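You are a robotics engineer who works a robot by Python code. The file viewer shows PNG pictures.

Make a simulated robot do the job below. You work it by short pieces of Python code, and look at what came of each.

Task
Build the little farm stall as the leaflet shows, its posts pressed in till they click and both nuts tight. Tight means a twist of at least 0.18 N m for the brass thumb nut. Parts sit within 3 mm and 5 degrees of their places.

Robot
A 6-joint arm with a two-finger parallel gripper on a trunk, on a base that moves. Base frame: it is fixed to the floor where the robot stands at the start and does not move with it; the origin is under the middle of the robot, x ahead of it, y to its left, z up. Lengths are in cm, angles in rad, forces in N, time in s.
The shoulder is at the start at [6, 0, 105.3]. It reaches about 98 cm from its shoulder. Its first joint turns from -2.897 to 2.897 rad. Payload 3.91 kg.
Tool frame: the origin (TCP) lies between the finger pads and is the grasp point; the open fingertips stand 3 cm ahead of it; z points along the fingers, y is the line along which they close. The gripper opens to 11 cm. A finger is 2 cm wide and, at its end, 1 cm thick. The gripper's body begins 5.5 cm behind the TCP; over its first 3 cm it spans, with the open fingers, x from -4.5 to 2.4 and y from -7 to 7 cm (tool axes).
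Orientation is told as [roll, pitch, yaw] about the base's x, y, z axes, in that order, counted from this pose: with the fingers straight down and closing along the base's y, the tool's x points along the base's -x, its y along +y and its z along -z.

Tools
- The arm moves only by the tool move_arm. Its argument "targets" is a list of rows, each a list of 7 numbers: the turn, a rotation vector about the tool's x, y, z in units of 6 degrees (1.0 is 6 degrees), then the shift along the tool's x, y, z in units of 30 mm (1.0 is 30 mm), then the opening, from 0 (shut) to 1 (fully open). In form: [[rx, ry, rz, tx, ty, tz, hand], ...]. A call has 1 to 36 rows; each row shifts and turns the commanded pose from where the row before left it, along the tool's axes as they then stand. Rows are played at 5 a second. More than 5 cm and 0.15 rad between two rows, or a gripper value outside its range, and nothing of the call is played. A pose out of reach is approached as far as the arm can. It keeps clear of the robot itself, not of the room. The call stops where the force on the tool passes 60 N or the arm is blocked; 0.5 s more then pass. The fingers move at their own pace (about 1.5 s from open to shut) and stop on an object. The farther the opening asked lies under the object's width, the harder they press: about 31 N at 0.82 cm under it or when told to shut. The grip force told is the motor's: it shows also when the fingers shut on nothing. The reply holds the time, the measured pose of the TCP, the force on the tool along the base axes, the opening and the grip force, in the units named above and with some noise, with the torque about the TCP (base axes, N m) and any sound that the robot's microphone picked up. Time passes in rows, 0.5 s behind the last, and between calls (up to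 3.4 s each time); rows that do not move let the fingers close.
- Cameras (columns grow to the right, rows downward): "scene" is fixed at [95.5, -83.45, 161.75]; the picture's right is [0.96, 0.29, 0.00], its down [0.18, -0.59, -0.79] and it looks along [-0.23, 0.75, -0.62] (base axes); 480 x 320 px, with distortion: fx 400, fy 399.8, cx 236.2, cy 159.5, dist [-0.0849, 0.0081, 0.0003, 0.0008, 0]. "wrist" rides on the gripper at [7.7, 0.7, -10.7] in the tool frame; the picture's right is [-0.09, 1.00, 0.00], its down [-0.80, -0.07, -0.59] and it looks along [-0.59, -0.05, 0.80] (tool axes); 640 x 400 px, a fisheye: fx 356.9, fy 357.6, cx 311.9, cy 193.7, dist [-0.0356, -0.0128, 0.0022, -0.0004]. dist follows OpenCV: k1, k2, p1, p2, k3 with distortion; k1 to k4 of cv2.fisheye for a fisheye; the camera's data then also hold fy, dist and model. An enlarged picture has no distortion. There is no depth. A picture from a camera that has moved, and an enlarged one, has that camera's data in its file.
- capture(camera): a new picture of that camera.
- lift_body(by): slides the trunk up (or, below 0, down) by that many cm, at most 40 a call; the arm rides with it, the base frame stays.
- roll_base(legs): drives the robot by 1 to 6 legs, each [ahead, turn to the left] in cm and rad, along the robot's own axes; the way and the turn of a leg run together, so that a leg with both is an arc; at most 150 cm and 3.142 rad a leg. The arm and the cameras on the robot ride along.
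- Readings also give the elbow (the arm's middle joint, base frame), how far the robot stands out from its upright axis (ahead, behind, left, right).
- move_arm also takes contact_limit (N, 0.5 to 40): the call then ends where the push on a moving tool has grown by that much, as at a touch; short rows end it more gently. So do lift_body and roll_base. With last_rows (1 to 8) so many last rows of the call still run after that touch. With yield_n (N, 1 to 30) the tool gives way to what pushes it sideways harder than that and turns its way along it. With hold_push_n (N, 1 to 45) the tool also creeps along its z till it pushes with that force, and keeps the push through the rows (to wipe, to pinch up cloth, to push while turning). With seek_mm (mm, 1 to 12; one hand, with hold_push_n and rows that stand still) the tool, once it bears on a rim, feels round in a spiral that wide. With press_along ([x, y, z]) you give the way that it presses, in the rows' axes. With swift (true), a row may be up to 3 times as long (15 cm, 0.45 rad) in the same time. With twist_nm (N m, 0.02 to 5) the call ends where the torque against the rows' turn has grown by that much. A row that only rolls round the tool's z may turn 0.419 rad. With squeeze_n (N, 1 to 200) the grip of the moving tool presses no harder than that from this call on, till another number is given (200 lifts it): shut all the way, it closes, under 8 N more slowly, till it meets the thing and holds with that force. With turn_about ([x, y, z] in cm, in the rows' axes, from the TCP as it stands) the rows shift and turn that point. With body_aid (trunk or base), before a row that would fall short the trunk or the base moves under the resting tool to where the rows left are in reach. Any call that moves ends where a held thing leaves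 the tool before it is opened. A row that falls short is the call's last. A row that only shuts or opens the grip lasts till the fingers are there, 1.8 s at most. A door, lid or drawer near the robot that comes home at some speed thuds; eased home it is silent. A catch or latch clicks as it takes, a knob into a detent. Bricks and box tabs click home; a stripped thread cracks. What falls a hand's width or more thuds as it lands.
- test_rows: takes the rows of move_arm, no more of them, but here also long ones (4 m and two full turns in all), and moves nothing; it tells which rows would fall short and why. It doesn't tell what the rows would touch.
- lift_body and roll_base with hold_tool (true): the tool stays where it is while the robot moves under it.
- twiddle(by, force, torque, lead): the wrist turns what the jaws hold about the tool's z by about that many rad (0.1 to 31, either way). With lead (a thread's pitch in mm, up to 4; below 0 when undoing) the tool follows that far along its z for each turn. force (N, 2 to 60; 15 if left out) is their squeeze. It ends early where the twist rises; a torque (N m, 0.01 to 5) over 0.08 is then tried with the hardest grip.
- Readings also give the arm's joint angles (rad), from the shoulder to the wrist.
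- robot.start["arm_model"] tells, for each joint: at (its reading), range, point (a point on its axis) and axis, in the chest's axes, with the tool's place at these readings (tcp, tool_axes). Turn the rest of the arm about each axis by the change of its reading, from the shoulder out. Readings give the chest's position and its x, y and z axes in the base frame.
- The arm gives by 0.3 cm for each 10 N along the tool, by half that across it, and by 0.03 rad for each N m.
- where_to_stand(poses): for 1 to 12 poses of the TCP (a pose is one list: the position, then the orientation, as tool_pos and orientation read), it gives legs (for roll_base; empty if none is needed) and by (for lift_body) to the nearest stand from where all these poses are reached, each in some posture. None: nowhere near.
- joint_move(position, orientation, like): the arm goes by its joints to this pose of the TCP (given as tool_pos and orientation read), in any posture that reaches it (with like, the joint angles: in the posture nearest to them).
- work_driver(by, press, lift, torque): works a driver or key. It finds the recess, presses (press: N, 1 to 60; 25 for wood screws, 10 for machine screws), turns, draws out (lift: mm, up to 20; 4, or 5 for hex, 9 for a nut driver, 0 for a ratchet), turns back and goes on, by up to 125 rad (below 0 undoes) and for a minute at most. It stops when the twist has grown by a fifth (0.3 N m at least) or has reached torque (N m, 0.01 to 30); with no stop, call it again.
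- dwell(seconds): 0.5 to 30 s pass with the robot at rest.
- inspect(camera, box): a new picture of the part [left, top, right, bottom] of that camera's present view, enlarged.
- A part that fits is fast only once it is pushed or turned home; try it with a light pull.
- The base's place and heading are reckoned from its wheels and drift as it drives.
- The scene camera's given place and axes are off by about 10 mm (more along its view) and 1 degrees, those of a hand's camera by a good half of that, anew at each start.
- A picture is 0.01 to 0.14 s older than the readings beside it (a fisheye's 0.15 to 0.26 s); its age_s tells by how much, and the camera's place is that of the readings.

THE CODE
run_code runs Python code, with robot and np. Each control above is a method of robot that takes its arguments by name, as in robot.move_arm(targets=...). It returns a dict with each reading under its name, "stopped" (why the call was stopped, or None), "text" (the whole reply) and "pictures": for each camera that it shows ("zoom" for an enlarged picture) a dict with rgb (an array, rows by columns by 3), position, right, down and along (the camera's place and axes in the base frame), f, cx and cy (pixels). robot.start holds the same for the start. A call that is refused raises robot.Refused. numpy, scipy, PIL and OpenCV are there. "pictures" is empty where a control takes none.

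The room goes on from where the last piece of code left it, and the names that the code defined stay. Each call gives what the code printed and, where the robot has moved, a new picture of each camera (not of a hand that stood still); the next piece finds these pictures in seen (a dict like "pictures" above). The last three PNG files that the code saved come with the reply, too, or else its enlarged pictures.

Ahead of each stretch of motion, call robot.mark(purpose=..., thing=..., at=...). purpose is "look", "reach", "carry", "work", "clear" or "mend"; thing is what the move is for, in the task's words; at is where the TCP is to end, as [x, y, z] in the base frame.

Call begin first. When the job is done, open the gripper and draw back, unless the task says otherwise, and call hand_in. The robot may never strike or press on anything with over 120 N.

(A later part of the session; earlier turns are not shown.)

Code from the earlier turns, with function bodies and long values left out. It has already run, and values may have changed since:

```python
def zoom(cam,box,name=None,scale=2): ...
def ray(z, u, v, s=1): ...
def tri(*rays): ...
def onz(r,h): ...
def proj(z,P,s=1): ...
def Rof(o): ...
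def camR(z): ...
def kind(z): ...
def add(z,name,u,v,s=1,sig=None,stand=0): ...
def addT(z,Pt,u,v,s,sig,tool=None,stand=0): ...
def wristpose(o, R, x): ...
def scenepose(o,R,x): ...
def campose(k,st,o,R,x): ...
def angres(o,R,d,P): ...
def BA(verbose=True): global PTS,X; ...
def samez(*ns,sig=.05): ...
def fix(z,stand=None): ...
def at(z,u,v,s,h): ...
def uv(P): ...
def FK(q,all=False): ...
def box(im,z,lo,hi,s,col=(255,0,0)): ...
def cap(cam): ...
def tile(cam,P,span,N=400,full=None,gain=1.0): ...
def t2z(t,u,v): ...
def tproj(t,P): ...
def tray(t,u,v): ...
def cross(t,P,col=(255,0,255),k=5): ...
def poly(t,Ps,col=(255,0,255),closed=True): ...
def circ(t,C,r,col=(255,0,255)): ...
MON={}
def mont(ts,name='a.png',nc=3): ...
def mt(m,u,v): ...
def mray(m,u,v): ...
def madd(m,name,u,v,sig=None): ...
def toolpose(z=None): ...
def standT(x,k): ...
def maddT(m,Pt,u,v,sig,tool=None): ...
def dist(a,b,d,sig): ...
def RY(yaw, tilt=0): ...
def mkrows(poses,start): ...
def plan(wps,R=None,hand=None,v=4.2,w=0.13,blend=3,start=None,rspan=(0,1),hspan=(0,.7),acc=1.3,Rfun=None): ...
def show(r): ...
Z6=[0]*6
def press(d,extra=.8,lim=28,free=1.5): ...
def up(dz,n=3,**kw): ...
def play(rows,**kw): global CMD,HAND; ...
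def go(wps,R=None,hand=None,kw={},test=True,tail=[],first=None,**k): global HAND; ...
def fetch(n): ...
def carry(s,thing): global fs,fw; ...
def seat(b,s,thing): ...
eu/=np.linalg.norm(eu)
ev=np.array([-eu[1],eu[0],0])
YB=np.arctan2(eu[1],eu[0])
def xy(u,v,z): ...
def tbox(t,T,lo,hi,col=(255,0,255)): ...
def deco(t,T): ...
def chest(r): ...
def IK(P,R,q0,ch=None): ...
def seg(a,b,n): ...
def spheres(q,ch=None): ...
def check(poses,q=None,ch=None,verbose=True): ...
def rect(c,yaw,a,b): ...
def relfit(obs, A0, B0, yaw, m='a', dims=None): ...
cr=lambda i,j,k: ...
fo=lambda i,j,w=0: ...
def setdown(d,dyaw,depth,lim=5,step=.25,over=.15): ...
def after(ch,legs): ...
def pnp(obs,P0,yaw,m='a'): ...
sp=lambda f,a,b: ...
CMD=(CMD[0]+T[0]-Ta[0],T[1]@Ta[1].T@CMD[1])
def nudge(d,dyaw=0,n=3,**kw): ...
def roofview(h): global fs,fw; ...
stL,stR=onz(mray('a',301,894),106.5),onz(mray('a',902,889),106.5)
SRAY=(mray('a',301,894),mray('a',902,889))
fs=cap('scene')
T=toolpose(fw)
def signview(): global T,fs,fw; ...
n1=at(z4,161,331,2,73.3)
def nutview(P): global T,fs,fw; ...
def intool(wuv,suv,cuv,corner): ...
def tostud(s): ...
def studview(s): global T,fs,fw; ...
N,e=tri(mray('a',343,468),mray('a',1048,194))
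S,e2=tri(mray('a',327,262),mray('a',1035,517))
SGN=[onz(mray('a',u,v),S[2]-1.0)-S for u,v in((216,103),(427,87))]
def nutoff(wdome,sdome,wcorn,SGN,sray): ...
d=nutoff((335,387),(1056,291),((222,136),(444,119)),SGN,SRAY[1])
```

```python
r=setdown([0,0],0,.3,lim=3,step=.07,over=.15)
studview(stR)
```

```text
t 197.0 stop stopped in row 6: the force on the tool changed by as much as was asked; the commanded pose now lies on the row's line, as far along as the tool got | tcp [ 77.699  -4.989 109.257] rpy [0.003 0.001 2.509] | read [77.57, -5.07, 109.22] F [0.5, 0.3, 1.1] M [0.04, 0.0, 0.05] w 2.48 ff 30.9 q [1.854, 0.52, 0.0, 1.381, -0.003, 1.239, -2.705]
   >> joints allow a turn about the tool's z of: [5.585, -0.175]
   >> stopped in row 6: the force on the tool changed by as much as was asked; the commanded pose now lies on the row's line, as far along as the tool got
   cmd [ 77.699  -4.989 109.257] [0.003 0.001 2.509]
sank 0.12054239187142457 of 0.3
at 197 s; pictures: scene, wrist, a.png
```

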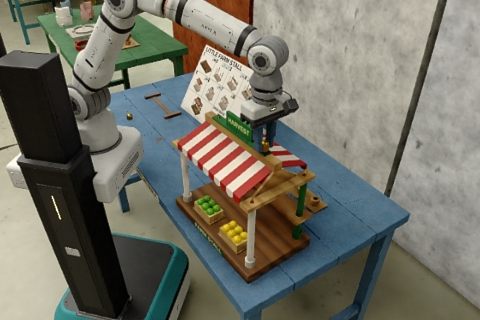

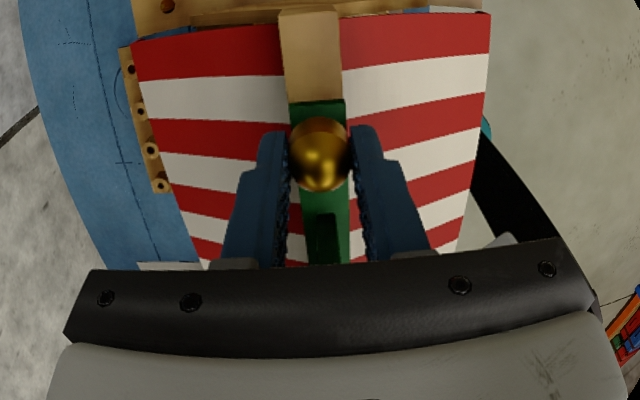

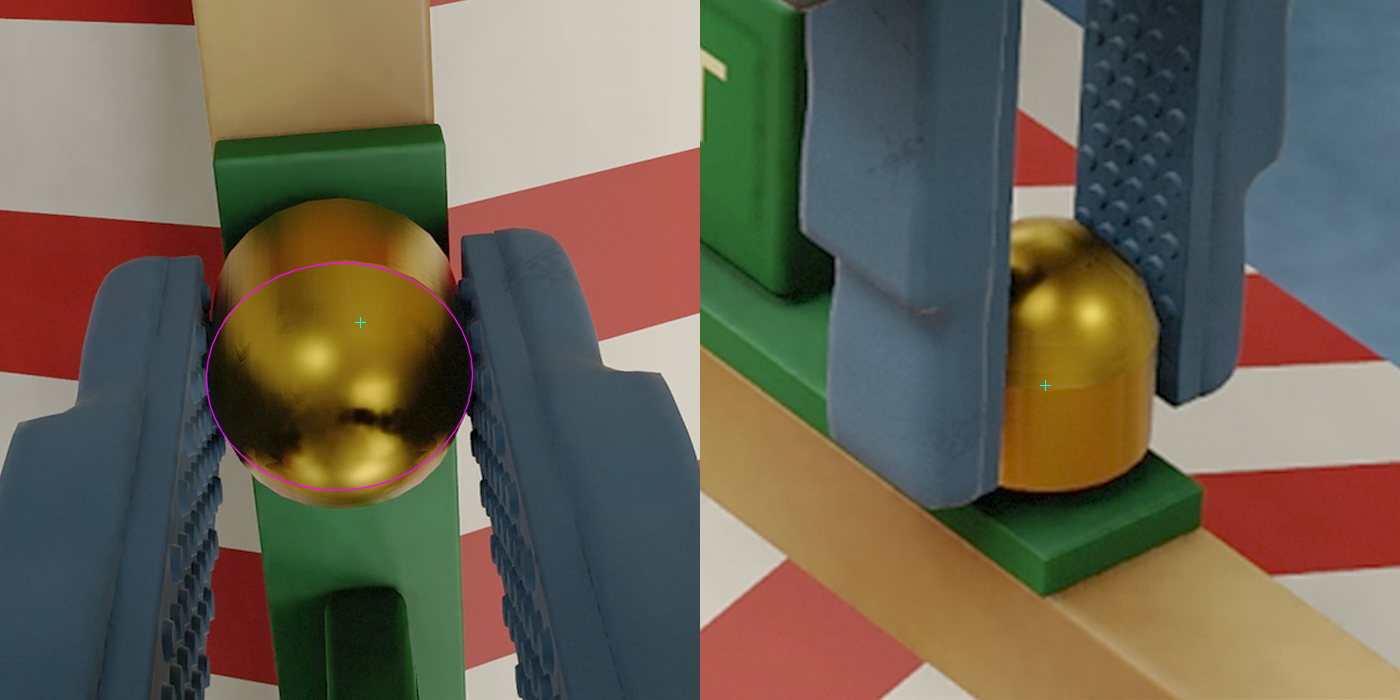

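```python
robot.mark(purpose='work',thing='brass thumb nut',at=list(CMD[0]-[0,0,.5]))
before=tile('scene',stR,6,600,None,1.2)
r=robot.twiddle(by=12.5,force=15,torque=0.25,lead=1.0);show(r)
ts=[before,tile('scene',stR,6,600,None,1.2),tile('wrist',stR,9,600,None,1.2)]
for t in ts[:2]: cross(t,stR,(0,255,255))
mont(ts,'a.png',2)
```

```text
t 222.6 stop None | tcp [ 77.677  -5.18  109.097] rpy [-0.004  0.002 -0.577] | read [77.88, -5.3, 108.98] F [0.2, 0.6, -0.2] M [0.02, 0.0, 0.01] w 3.91 ff 0.1 q [1.857, 0.529, 0.0, 1.372, -0.003, 1.244, 0.375]
   >> mean force: [-0.32, 0.65, -0.52]
   >> fingers rolled: 12.497
   >> strokes: 5
at 223 s; pictures: scene, wrist, a.png
```

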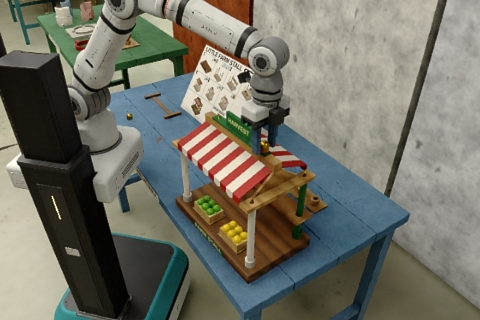

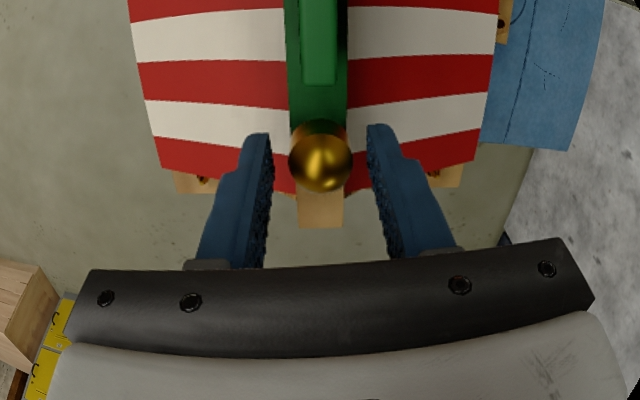

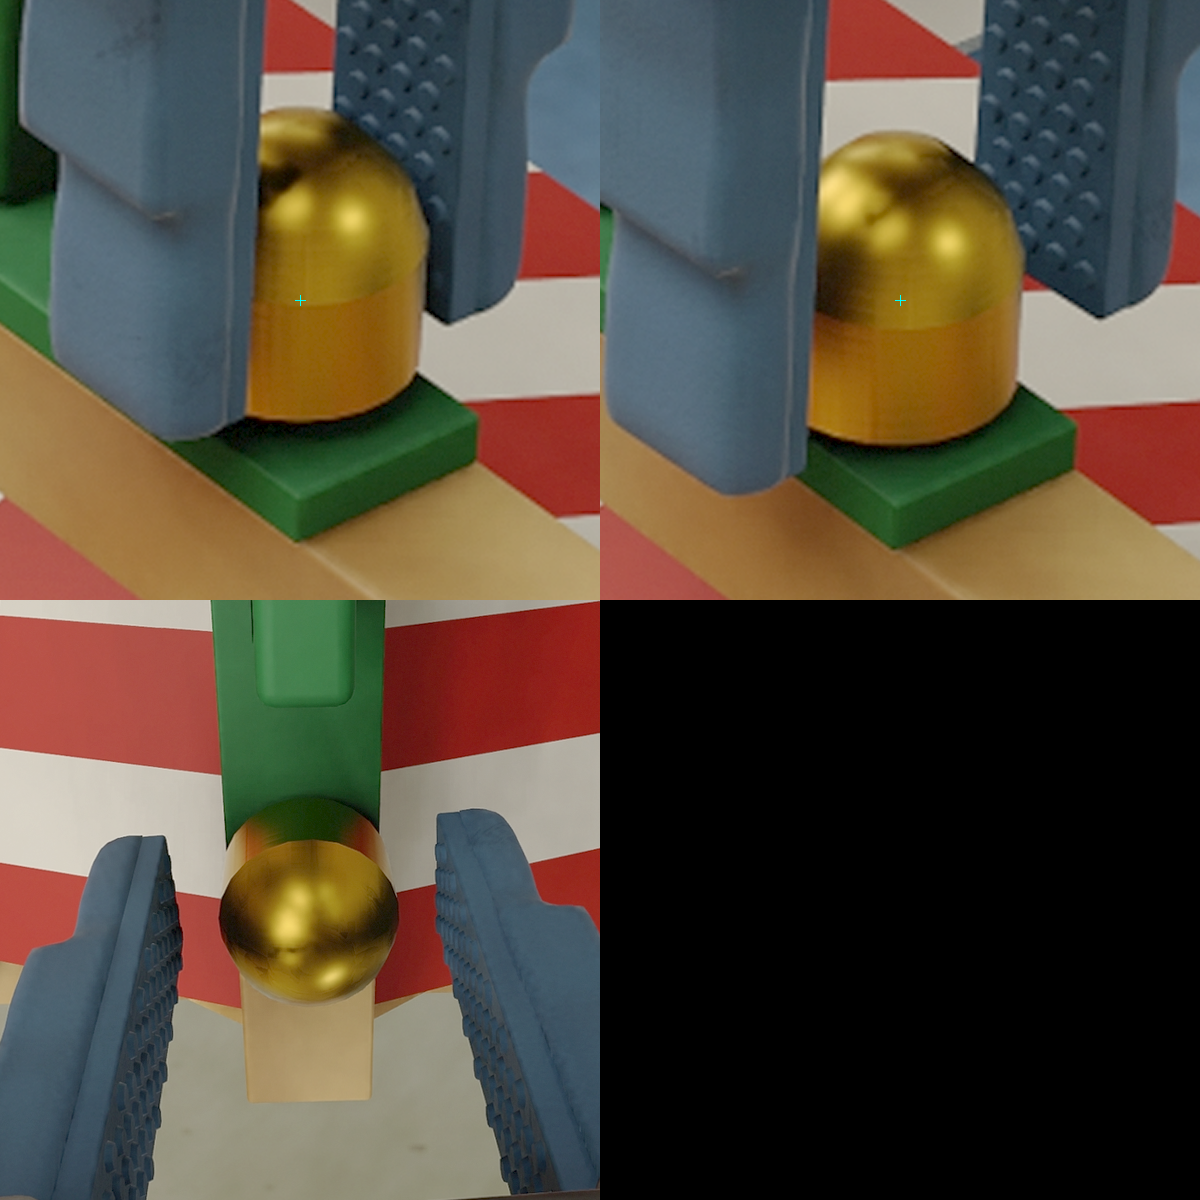

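```python
r=robot.twiddle(by=28,force=15,torque=0.25,lead=1.0);show(r)
ts=[ts[1],tile('scene',stR,6,600,None,1.2),tile('wrist',stR,9,600,None,1.2)]
cross(ts[1],stR,(0,255,255))
mont(ts,'a.png',2)
```

```text
t 265.1 stop the twist at the wrist rose to the torque asked for | tcp [ 77.829  -5.31  108.916] rpy [-0.001  0.006  0.124] | read [77.73, -5.5, 108.88] F [-0.4, 1.0, 0.9] M [-0.01, 0.01, 0.0] w 3.94 ff 0.0 q [1.859, 0.534, 0.0, 1.368, -0.003, 1.248, -0.325]
   >> mean force: [-0.12, 0.37, -0.17]
   >> fingers rolled: 12.846
   >> strokes: 8
   >> stopped: the twist at the wrist rose to the torque asked for
at 265 s; pictures: scene, wrist, a.png
```

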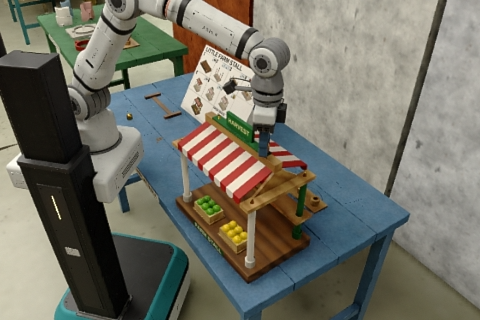

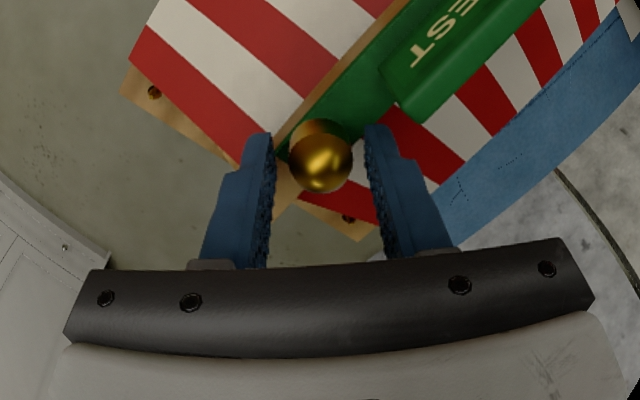

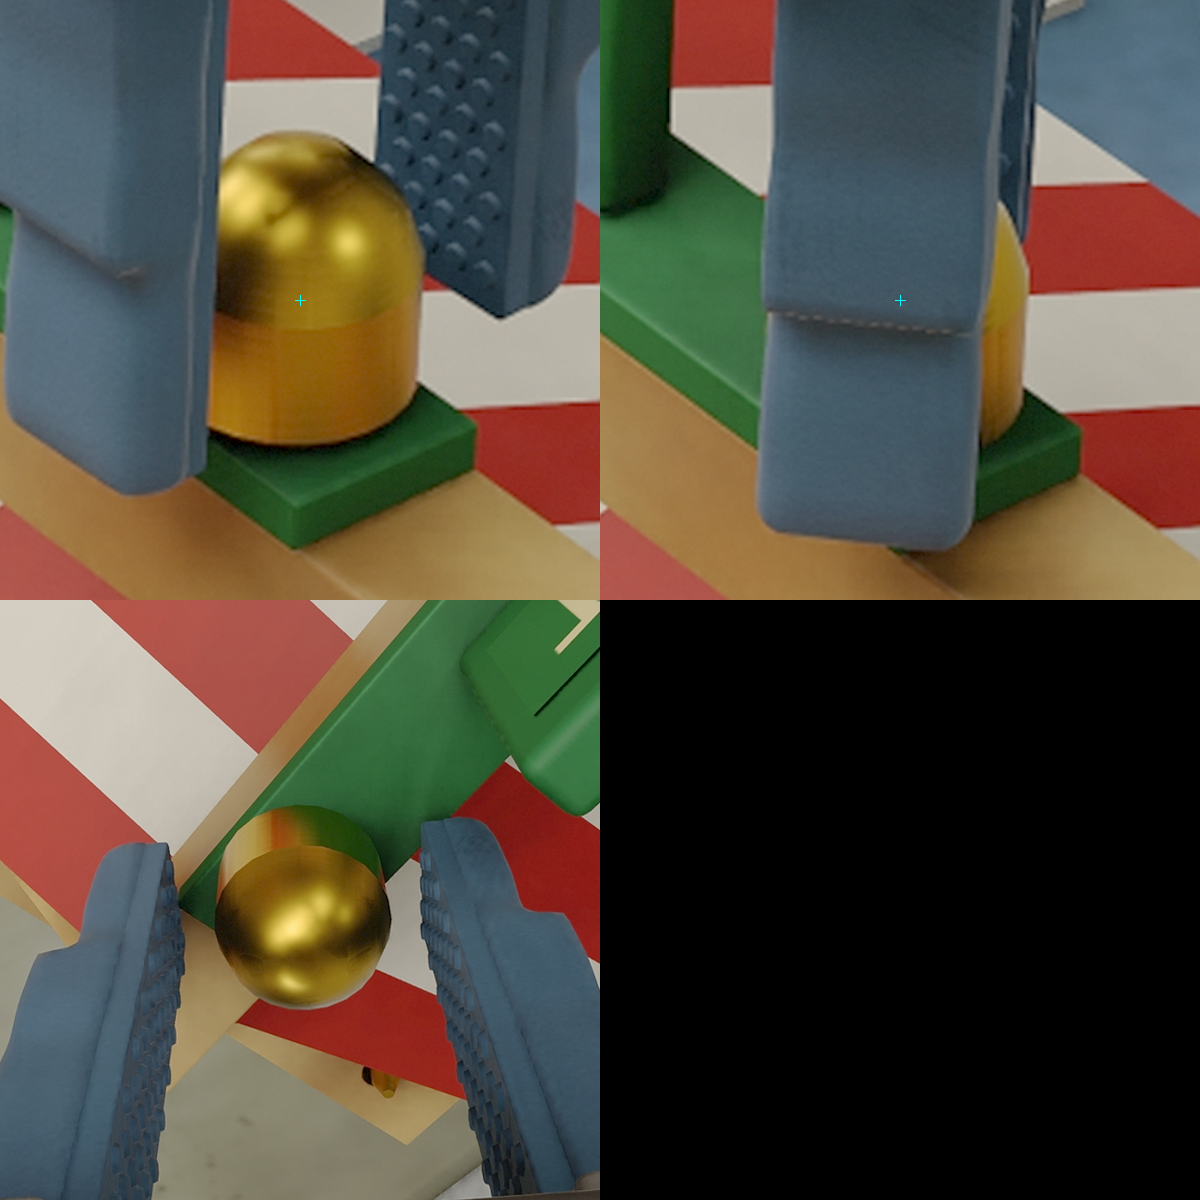

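```python
CMD=(np.array([77.42,-5.45,108.9]),RY(.122));HAND=.36
p=CMD[0]
g=np.r_[n1[:2]-[.5,.1],80]
robot.mark(purpose='reach',thing='brass thumb nut',at=[g[0],g[1],75.2])
wp=[np.r_[p[:2],116.5],xy(30,50,115.5),xy(-8,48,101),np.r_[g[:2],90],g]
K=dict(blend=[2.5,12,10,5],acc=1.0,v=4.4,hspan=(.15,.7),rspan=(.1,.8))
poses,_=plan(wp,RY(YB),start=CMD,**K);q=check(poses[2:]+[(np.r_[g[:2],75],RY(YB),0)])
r=go(wp,RY(YB),.4,**K)
nutview(n1)
ts=[tile('scene',s,6,600,fs,1.2) for s in(stL,stR)]
for t,s in zip(ts,(stL,stR)): cross(t,s,(0,255,255))
mont(ts,'b.png')
```

```text
29 ikerr 0.0 {'wL': (16.6, 'fing', 7), 'wR': (12.8, 'fing', 0), 'gL': (13.4, 'fing', 6), 'gR': (15.4, 'fing', 0), 'leaf': (18.6, 'fing', 28), 'roof': (5.7, 'fing', 0)} 
  qmin [-0.24  -0.13   0.     1.293 -0.     0.226 -0.328] qmax [1.863 0.792 0.    2.294 0.001 1.392 2.535]
t 271.5 stop None | tcp [ 5.435 47.198 80.54 ] rpy [-0.008  0.005 -0.631] | read [5.46, 47.19, 80.35] F [0.5, -0.5, 0.7] M [-0.01, -0.02, 0.01] w 4.25 ff 0.0 q [-0.239, 0.654, 0.0, 2.161, 0.03, 0.325, 2.499]
   >> joints allow a turn about the tool's z of: [0.524, -5.411]
   cmd [ 5.612 47.489 80.   ] [ 0.     0.    -0.638]
at 272 s; pictures: scene, wrist, a.png, b.png
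```

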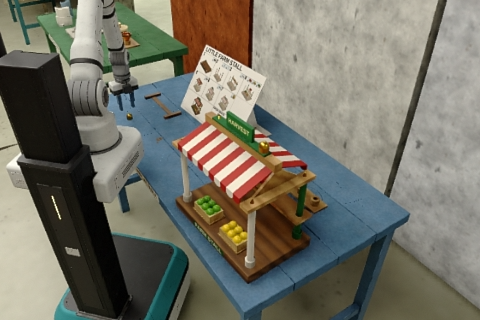

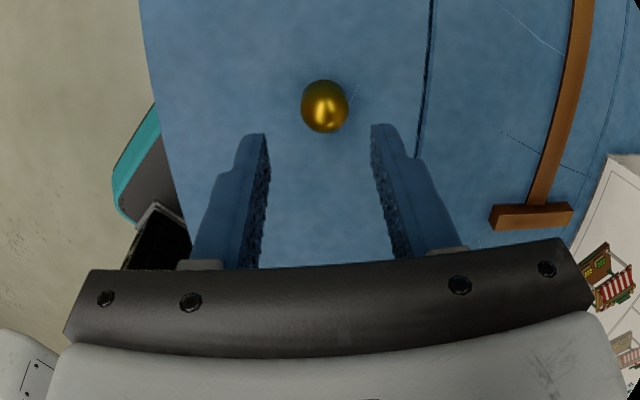

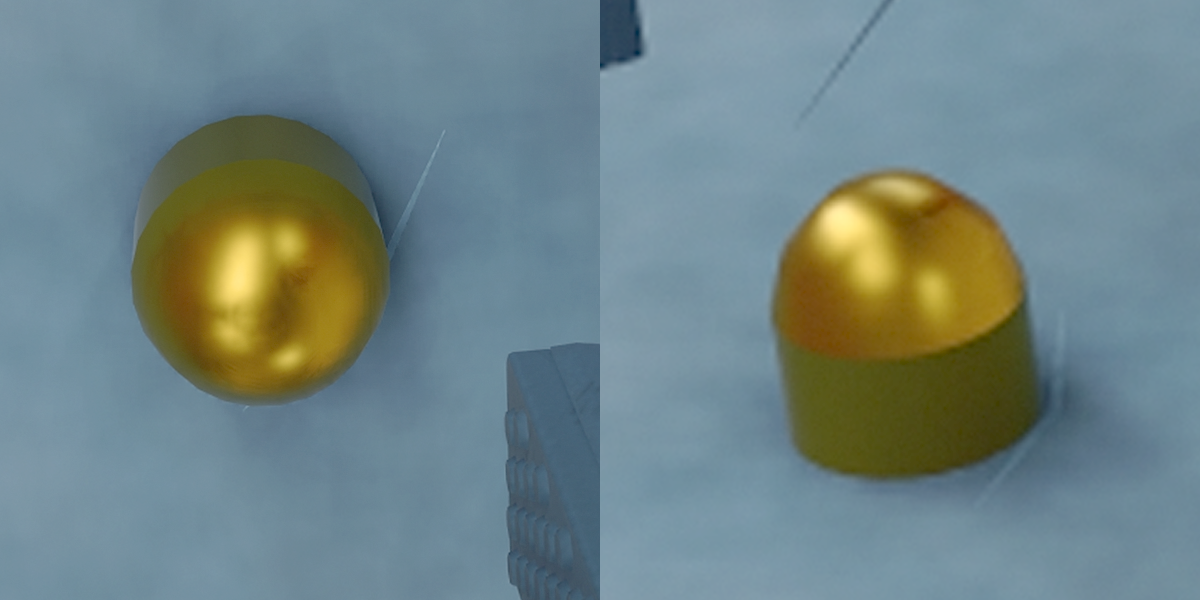

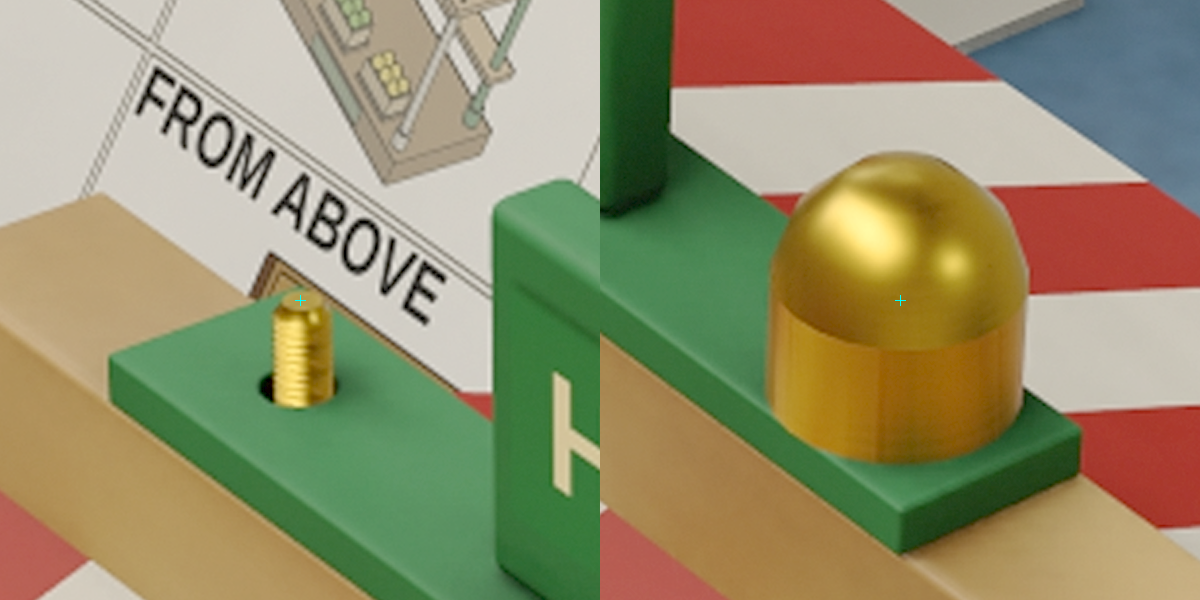

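```python
SRL=mray('b',301,299)
CMD=(np.array([5.4,47.2,80.45]),Rof([-.007,.005,-.634]))
Nw=onz(mray('a',260,277),73.2);print(Nw,T[1].T@(Nw-T[0]),tri(mray('a',260,277),mray('a',899,297)))
tgt=np.r_[(CMD[0]+Nw-T[0])[:2],75.25]
r=go([tgt],RY(YB),.33,v=1.2,acc=.5,kw=dict(contact_limit=4))
nutview(n1)
ts=MON['a'][0]
for t in ts[:1]:
    circ(t,T[0]+T[1]@[0,0,2.0],1.3);circ(t,T[0]+T[1]@[0,0,3.3],1.3,(0,255,255))
mont(ts,'a.png')
```

```text
[ 5.693 47.423 73.2  ] [-0.112  0.394  7.336] (array([ 5.862, 47.559, 73.237]), array([0.22, 0.22]))
t 274.2 stop None | tcp [ 5.837 47.492 75.205] rpy [-0.002 -0.    -0.641] | read [5.79, 47.3, 75.06] F [0.7, 0.6, 0.7] M [0.01, 0.0, 0.02] w 3.66 ff 0.2 q [-0.236, 0.785, 0.0, 2.131, 0.003, 0.223, 2.529]
   >> joints allow a turn about the tool's z of: [0.524, -5.585]
   cmd [ 5.659 47.424 75.25 ] [ 0.     0.    -0.638]
at 274 s; pictures: scene, wrist, a.png
```

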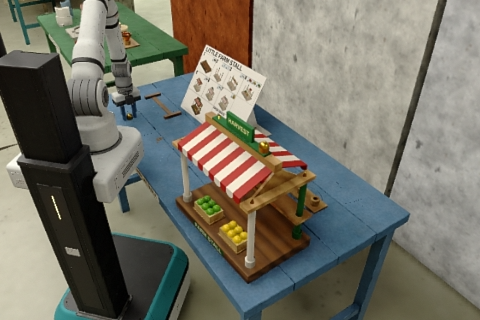

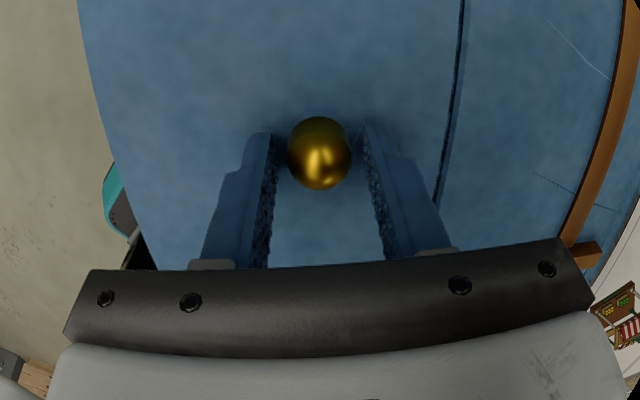

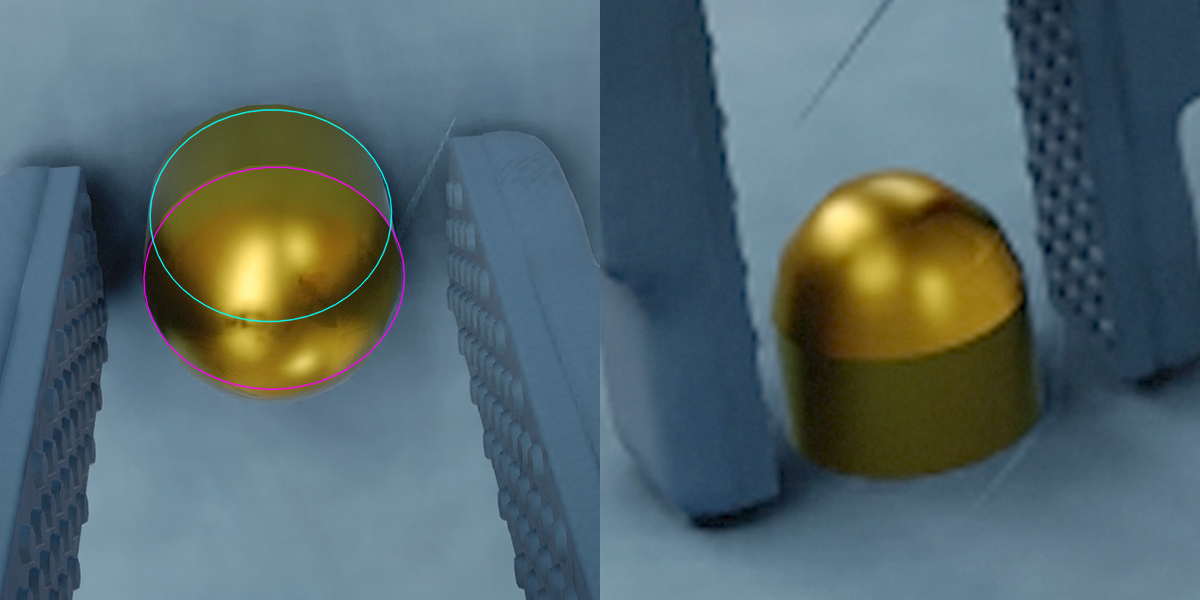

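```python
nt=intool((273,272),(899,297),(1123,384),[-1,1.83,3])
assert abs(nt[0])<.17
r=play([Z6+[0]])
assert 2.2<r['grip_width']<2.8
tgt=np.r_[stL[:2]-[.3,0],112.7]
robot.mark(purpose='carry',thing='brass thumb nut',at=[tgt[0],tgt[1],109.2])
p=CMD[0]
wp=[np.r_[p[:2],89]+1*ev,xy(-4,49.5,104),xy(27,49,115),np.r_[tgt[:2],115.5],tgt]
K=dict(blend=[8,10,9,3],acc=.9,v=4.4)
poses,_=plan(wp,None,start=CMD,**K);q=check(poses)
r=go(wp,None,**K);studview(stL)
```

```text
shift [-0.282 -0.144  0.06 ] in tool [0.173 0.011 1.923] [0.012 0.012]
Traceback (most recent call last):
  File "code82", line 3, in <module>
    assert abs(nt[0])<.17
           ^^^^^^^^^^^^^^
AssertionError
at 274 s; pictures: none, as the robot has not moved
```

```python
r=play([[0,0,0,.1/3,0,0,.3],Z6+[0]])
assert 2.2<r['grip_width']<2.8
tgt=np.r_[stL[:2]-[.3,0],112.7]
robot.mark(purpose='carry',thing='brass thumb nut',at=[tgt[0],tgt[1],109.2])
p=CMD[0]
wp=[np.r_[p[:2],89]+1*ev,xy(-4,49.5,104),xy(27,49,115),np.r_[tgt[:2],115.5],tgt]
K=dict(blend=[8,10,9,3],acc=.9,v=4.4)
poses,_=plan(wp,None,start=CMD,**K);q=check(poses)
r=go(wp,None,**K);studview(stL)
```

```text
t 275.1 stop None | tcp [ 5.796 47.503 75.235] rpy [ 0.002  0.002 -0.64 ] | read [5.81, 47.47, 75.15] F [-0.5, -0.9, -0.2] M [0.0, -0.03, 0.0] w 2.5 ff 31.0 q [-0.236, 0.785, 0.0, 2.129, 0.003, 0.225, 2.529]
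   >> joints allow a turn about the tool's z of: [0.524, -5.585]
   cmd [ 5.578 47.484 75.25 ] [ 0.     0.    -0.638]
26 ikerr 0.0 {'wL': (12.3, 'fing', 25), 'wR': (26.6, 'fing', 25), 'gL': (12.4, 'fing', 25), 'gR': (26.7, 'fing', 25), 'leaf': (18.6, 'fing', 0), 'roof': (5.3, 'fing', 25)} 
  qmin [-0.24  -0.143  0.     1.868 -0.     0.243  0.62 ] qmax [1.675 0.77  0.    2.257 0.    1.219 2.534]
t 280.8 stop None | tcp [ 62.338   5.948 112.683] rpy [-0.     0.001 -0.641] | read [62.14, 5.99, 112.61] F [0.2, 0.0, -1.1] M [0.03, 0.01, -0.02] w 2.5 ff 31.0 q [1.674, 0.094, 0.0, 1.895, 0.002, 1.154, 0.621]
   >> joints allow a turn about the tool's z of: [2.269, -3.491]
   cmd [ 62.164   5.908 112.7  ] [ 0.     0.    -0.638]
at 281 s; pictures: scene, wrist, a.png
```

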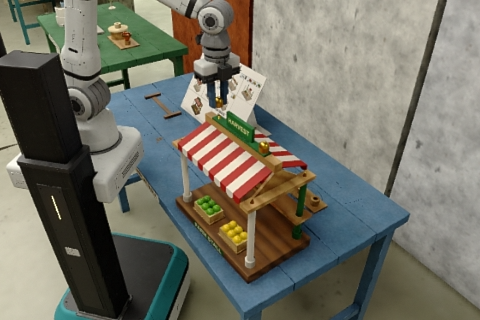

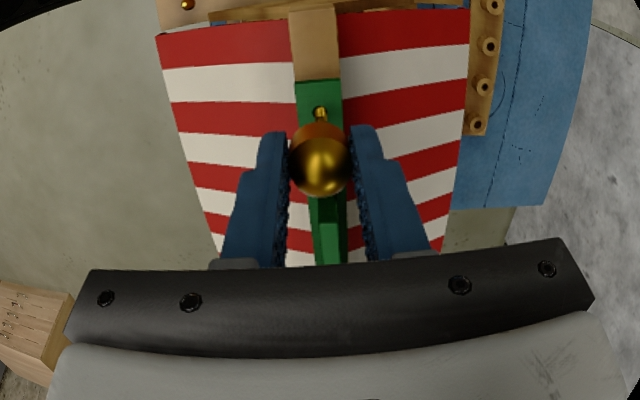

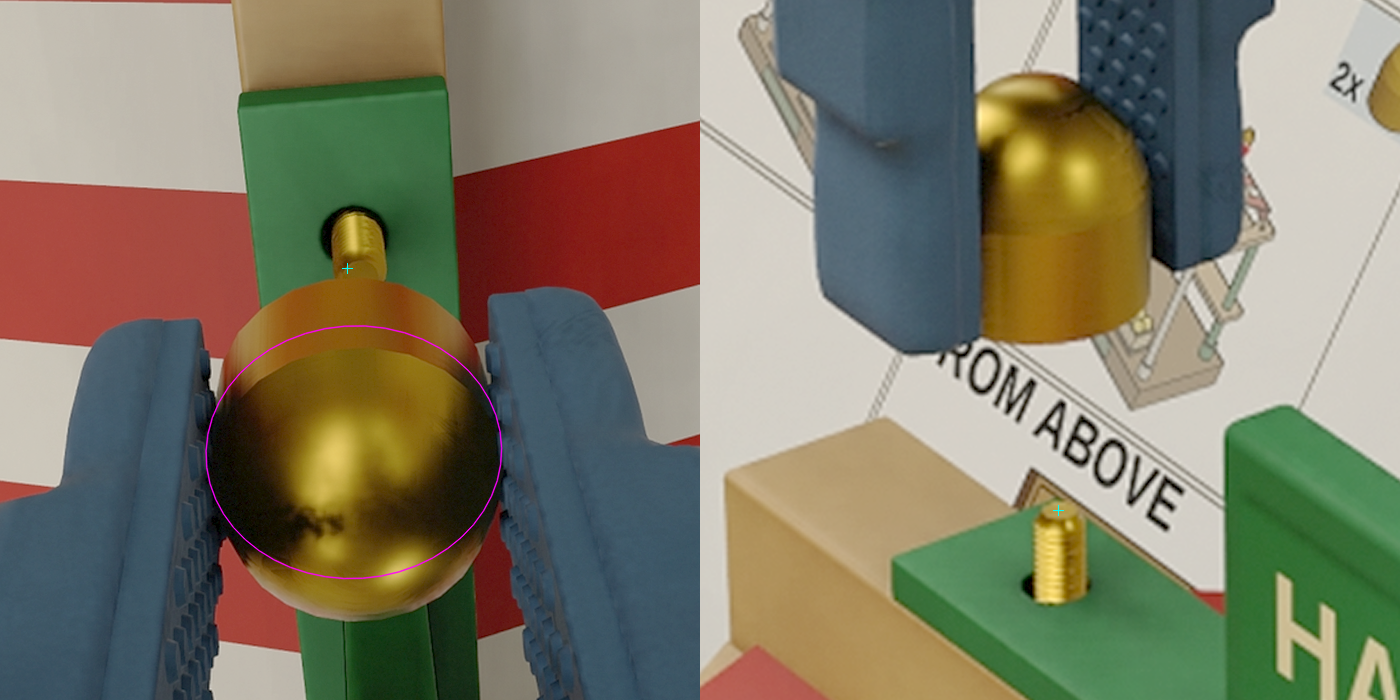

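```python
N,e=tri(mray('a',355,473),mray('a',1037,186));S,e2=tri(mray('a',361,273),mray('a',1059,510));print(N,e,S,e2,S-N,uv(S-N),T[1].T@(N-T[0]))
d=S-N;assert np.hypot(*d[:2])<.4
o,dd=mray('a',361,273);Sw=o+dd*((S-o)@dd)
SGN=[onz(mray('a',u,v),Sw[2]-1.0)-Sw for u,v in((238,108),(449,91))];print([uv(a) for a in SGN])
r=nudge(d*[.8,.8,1]+[0,0,1.3+.35],0,n=4)
studview(stL)
```

```text
[ 62.382   5.846 110.78 ] [0.065 0.065] [ 62.538   5.954 106.509] [0.077 0.077] [ 0.157  0.107 -4.271] [ 0.062  0.18  -4.271] [-0.098 -0.056  1.902]
[array([-1.696, -1.229, -1.   ]), array([-1.69,  1.15, -1.  ])]
t 282.1 stop None | tcp [ 62.461   6.102 110.057] rpy [-0.001  0.002 -0.64 ] | read [62.65, 6.07, 109.87] F [-0.7, 0.6, -1.5] M [-0.02, 0.0, 0.0] w 2.5 ff 31.5 q [1.67, 0.124, 0.0, 1.936, 0.002, 1.084, 0.625]
   >> joints allow a turn about the tool's z of: [2.269, -3.491]
   cmd [ 62.289   5.994 110.079] [ 0.     0.    -0.638]
at 282 s; pictures: scene, wrist, a.png
```

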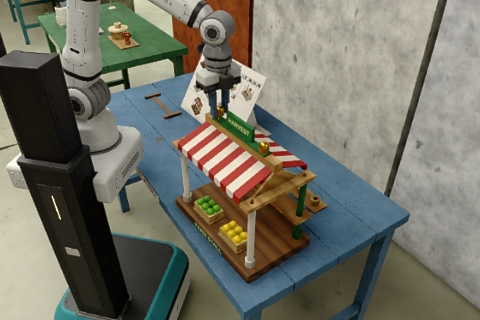

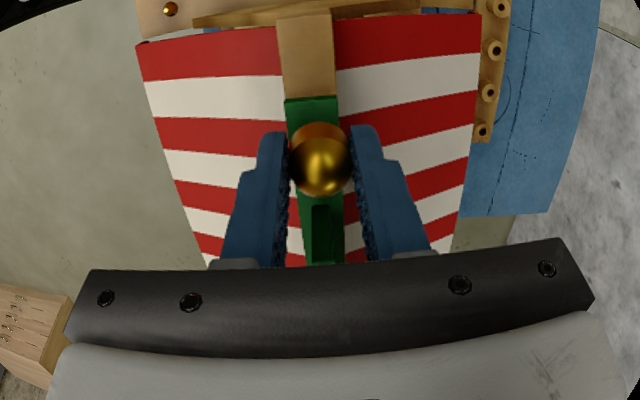

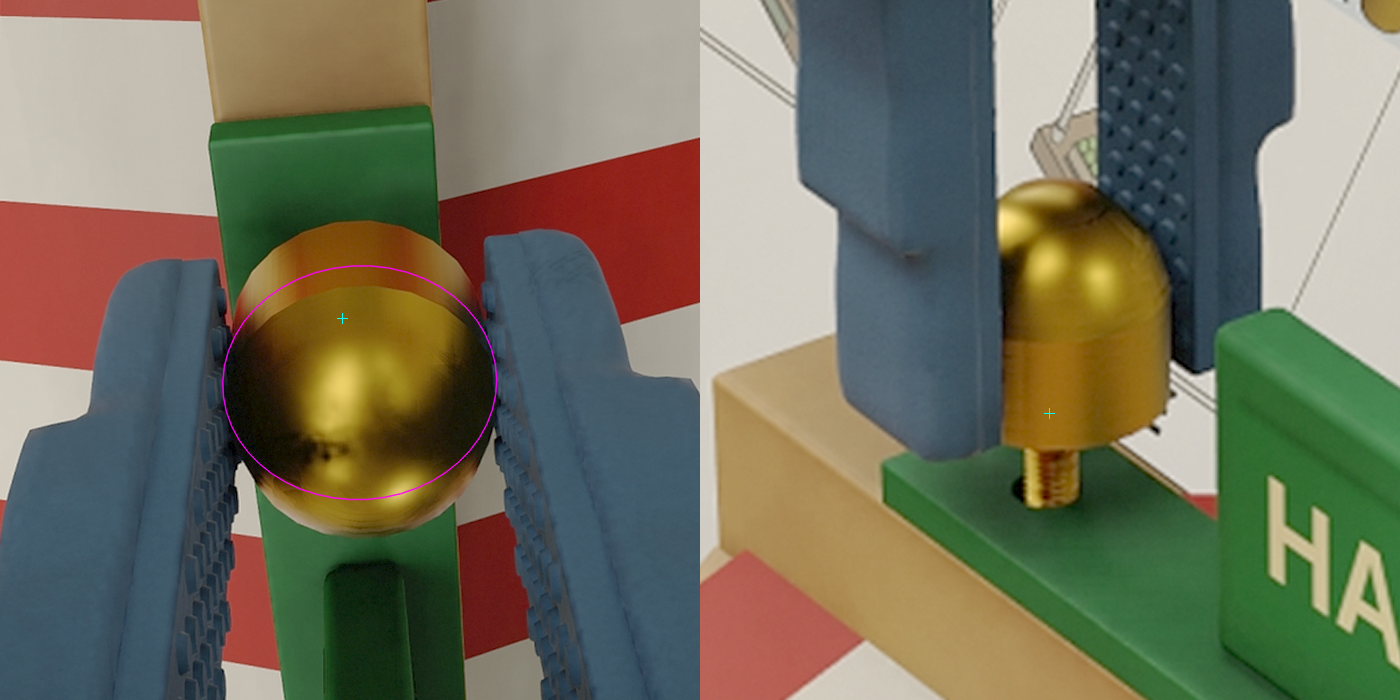

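```python
d=nutoff((361,401),(1058,292),((208,142),(435,123)),SGN,SRL)
assert np.hypot(*d[:2])<.3
r=setdown(d*.8,0,-d[2]-.75,lim=3,step=.1,over=.35)
studview(stL)
```

```text
[ 62.597   6.002 108.072] [0.012 0.012] [ 62.453   5.891 106.514] [0.018 0.012 0.011] offset [-0.145 -0.112 -1.558] uv [-0.05  -0.176 -1.558]
t 285.0 stop stopped in row 12: the force on the tool changed by as much as was asked; the commanded pose now lies on the row's line, as far along as the tool got | tcp [ 62.464   5.985 109.247] rpy [-0.    0.   -0.64] | read [62.38, 5.89, 109.07] F [-0.1, 0.6, 0.0] M [-0.03, -0.04, -0.01] w 2.5 ff 31.0 q [1.674, 0.129, 0.0, 1.953, 0.002, 1.061, 0.621]
   >> joints allow a turn about the tool's z of: [2.269, -3.491]
   >> stopped in row 12: the force on the tool changed by as much as was asked; the commanded pose now lies on the row's line, as far along as the tool got
   cmd [ 62.464   5.985 109.247] [-0.    0.   -0.64]
sank 0.8095072369983001 of 0.8081709253486196
at 285 s; pictures: scene, wrist, a.png
```

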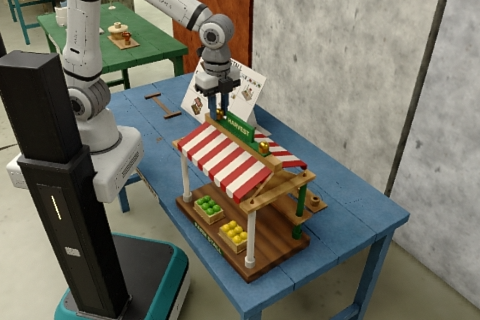

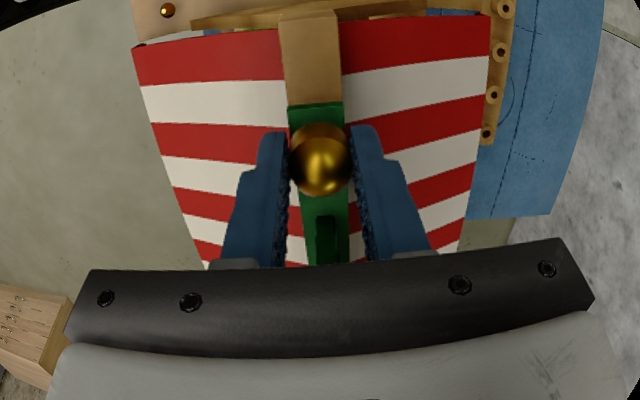

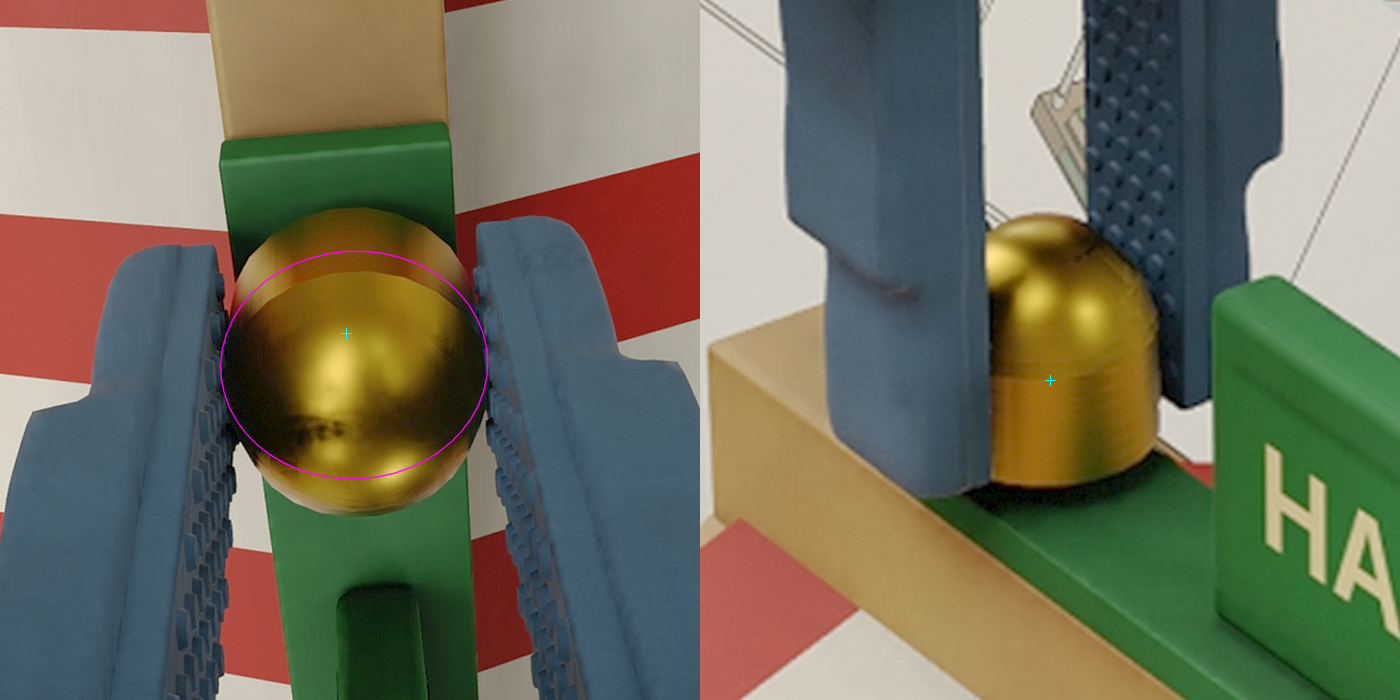

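```python
robot.mark(purpose='work',thing='brass thumb nut',at=list(CMD[0]+.15*eu-[0,0,.4]))
r=play([Z6+[.32],[0,0,0,-.14/3,0,-.05/3,.32]])
studview(stL)
```

```text
t 286.1 stop None | tcp [ 62.429   5.901 109.193] rpy [ 0.002  0.001 -0.639] | read [62.47, 5.9, 109.09] F [0.1, 0.2, 0.5] M [0.02, 0.02, -0.02] w 3.51 ff 0.1 q [1.677, 0.131, 0.0, 1.95, 0.002, 1.061, 0.62]
   >> joints allow a turn about the tool's z of: [2.269, -3.491]
   cmd [ 62.286   5.822 109.297] [ 0.     0.    -0.638]
at 286 s; pictures: scene, wrist, a.png
```

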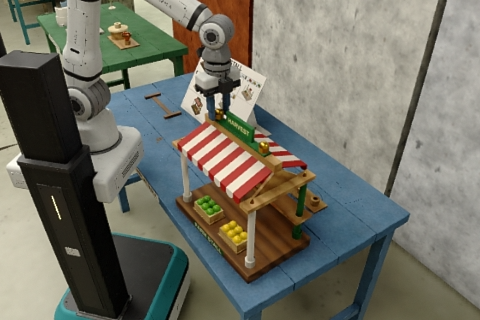

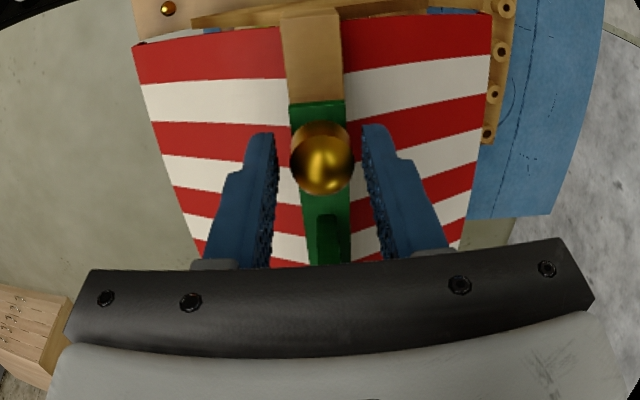

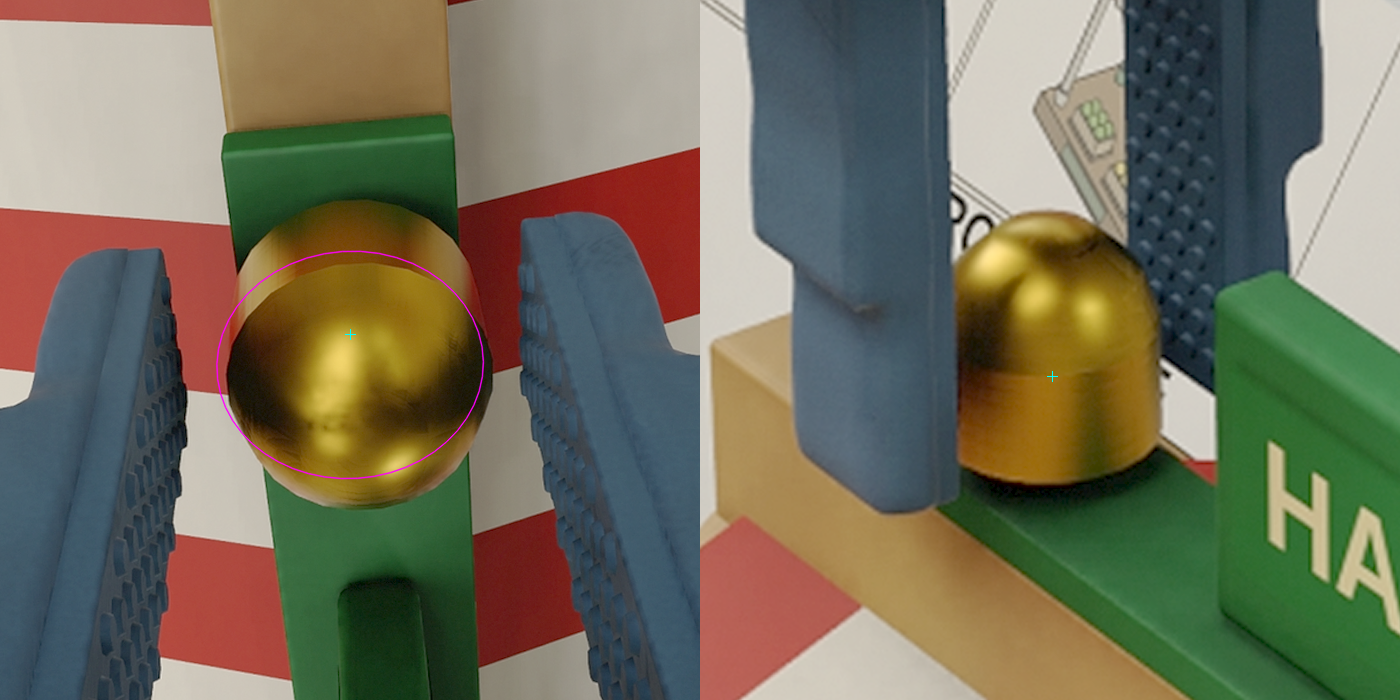

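```python
before=tile('scene',stL,6,600,None,1.2)
r=robot.twiddle(by=30,force=15,torque=0.25,lead=1.0);show(r)
ts=[before,tile('scene',stL,6,600,None,1.2),tile('wrist',stL,9,600,None,1.2),tile('scene',stR,6,600,None,1.2)]
for t in ts[:2]: cross(t,stL,(0,255,255))
cross(ts[3],stR,(0,255,255))
mont(ts,'a.png',2)
```

```text
t 357.8 stop the twist at the wrist rose to the torque asked for | tcp [ 62.383   5.906 108.989] rpy [-0.001  0.    -1.282] | read [62.62, 5.77, 108.75] F [-0.7, -0.3, 0.4] M [-0.05, 0.0, 0.04] w 3.96 ff 0.0 q [1.676, 0.134, 0.0, 1.955, 0.0, 1.052, 1.262]
   >> mean force: [0.13, 0.0, 0.61]
   >> fingers rolled: 26.721
   >> strokes: 12
   >> stopped: the twist at the wrist rose to the torque asked for
at 358 s; pictures: scene, wrist, a.png
```

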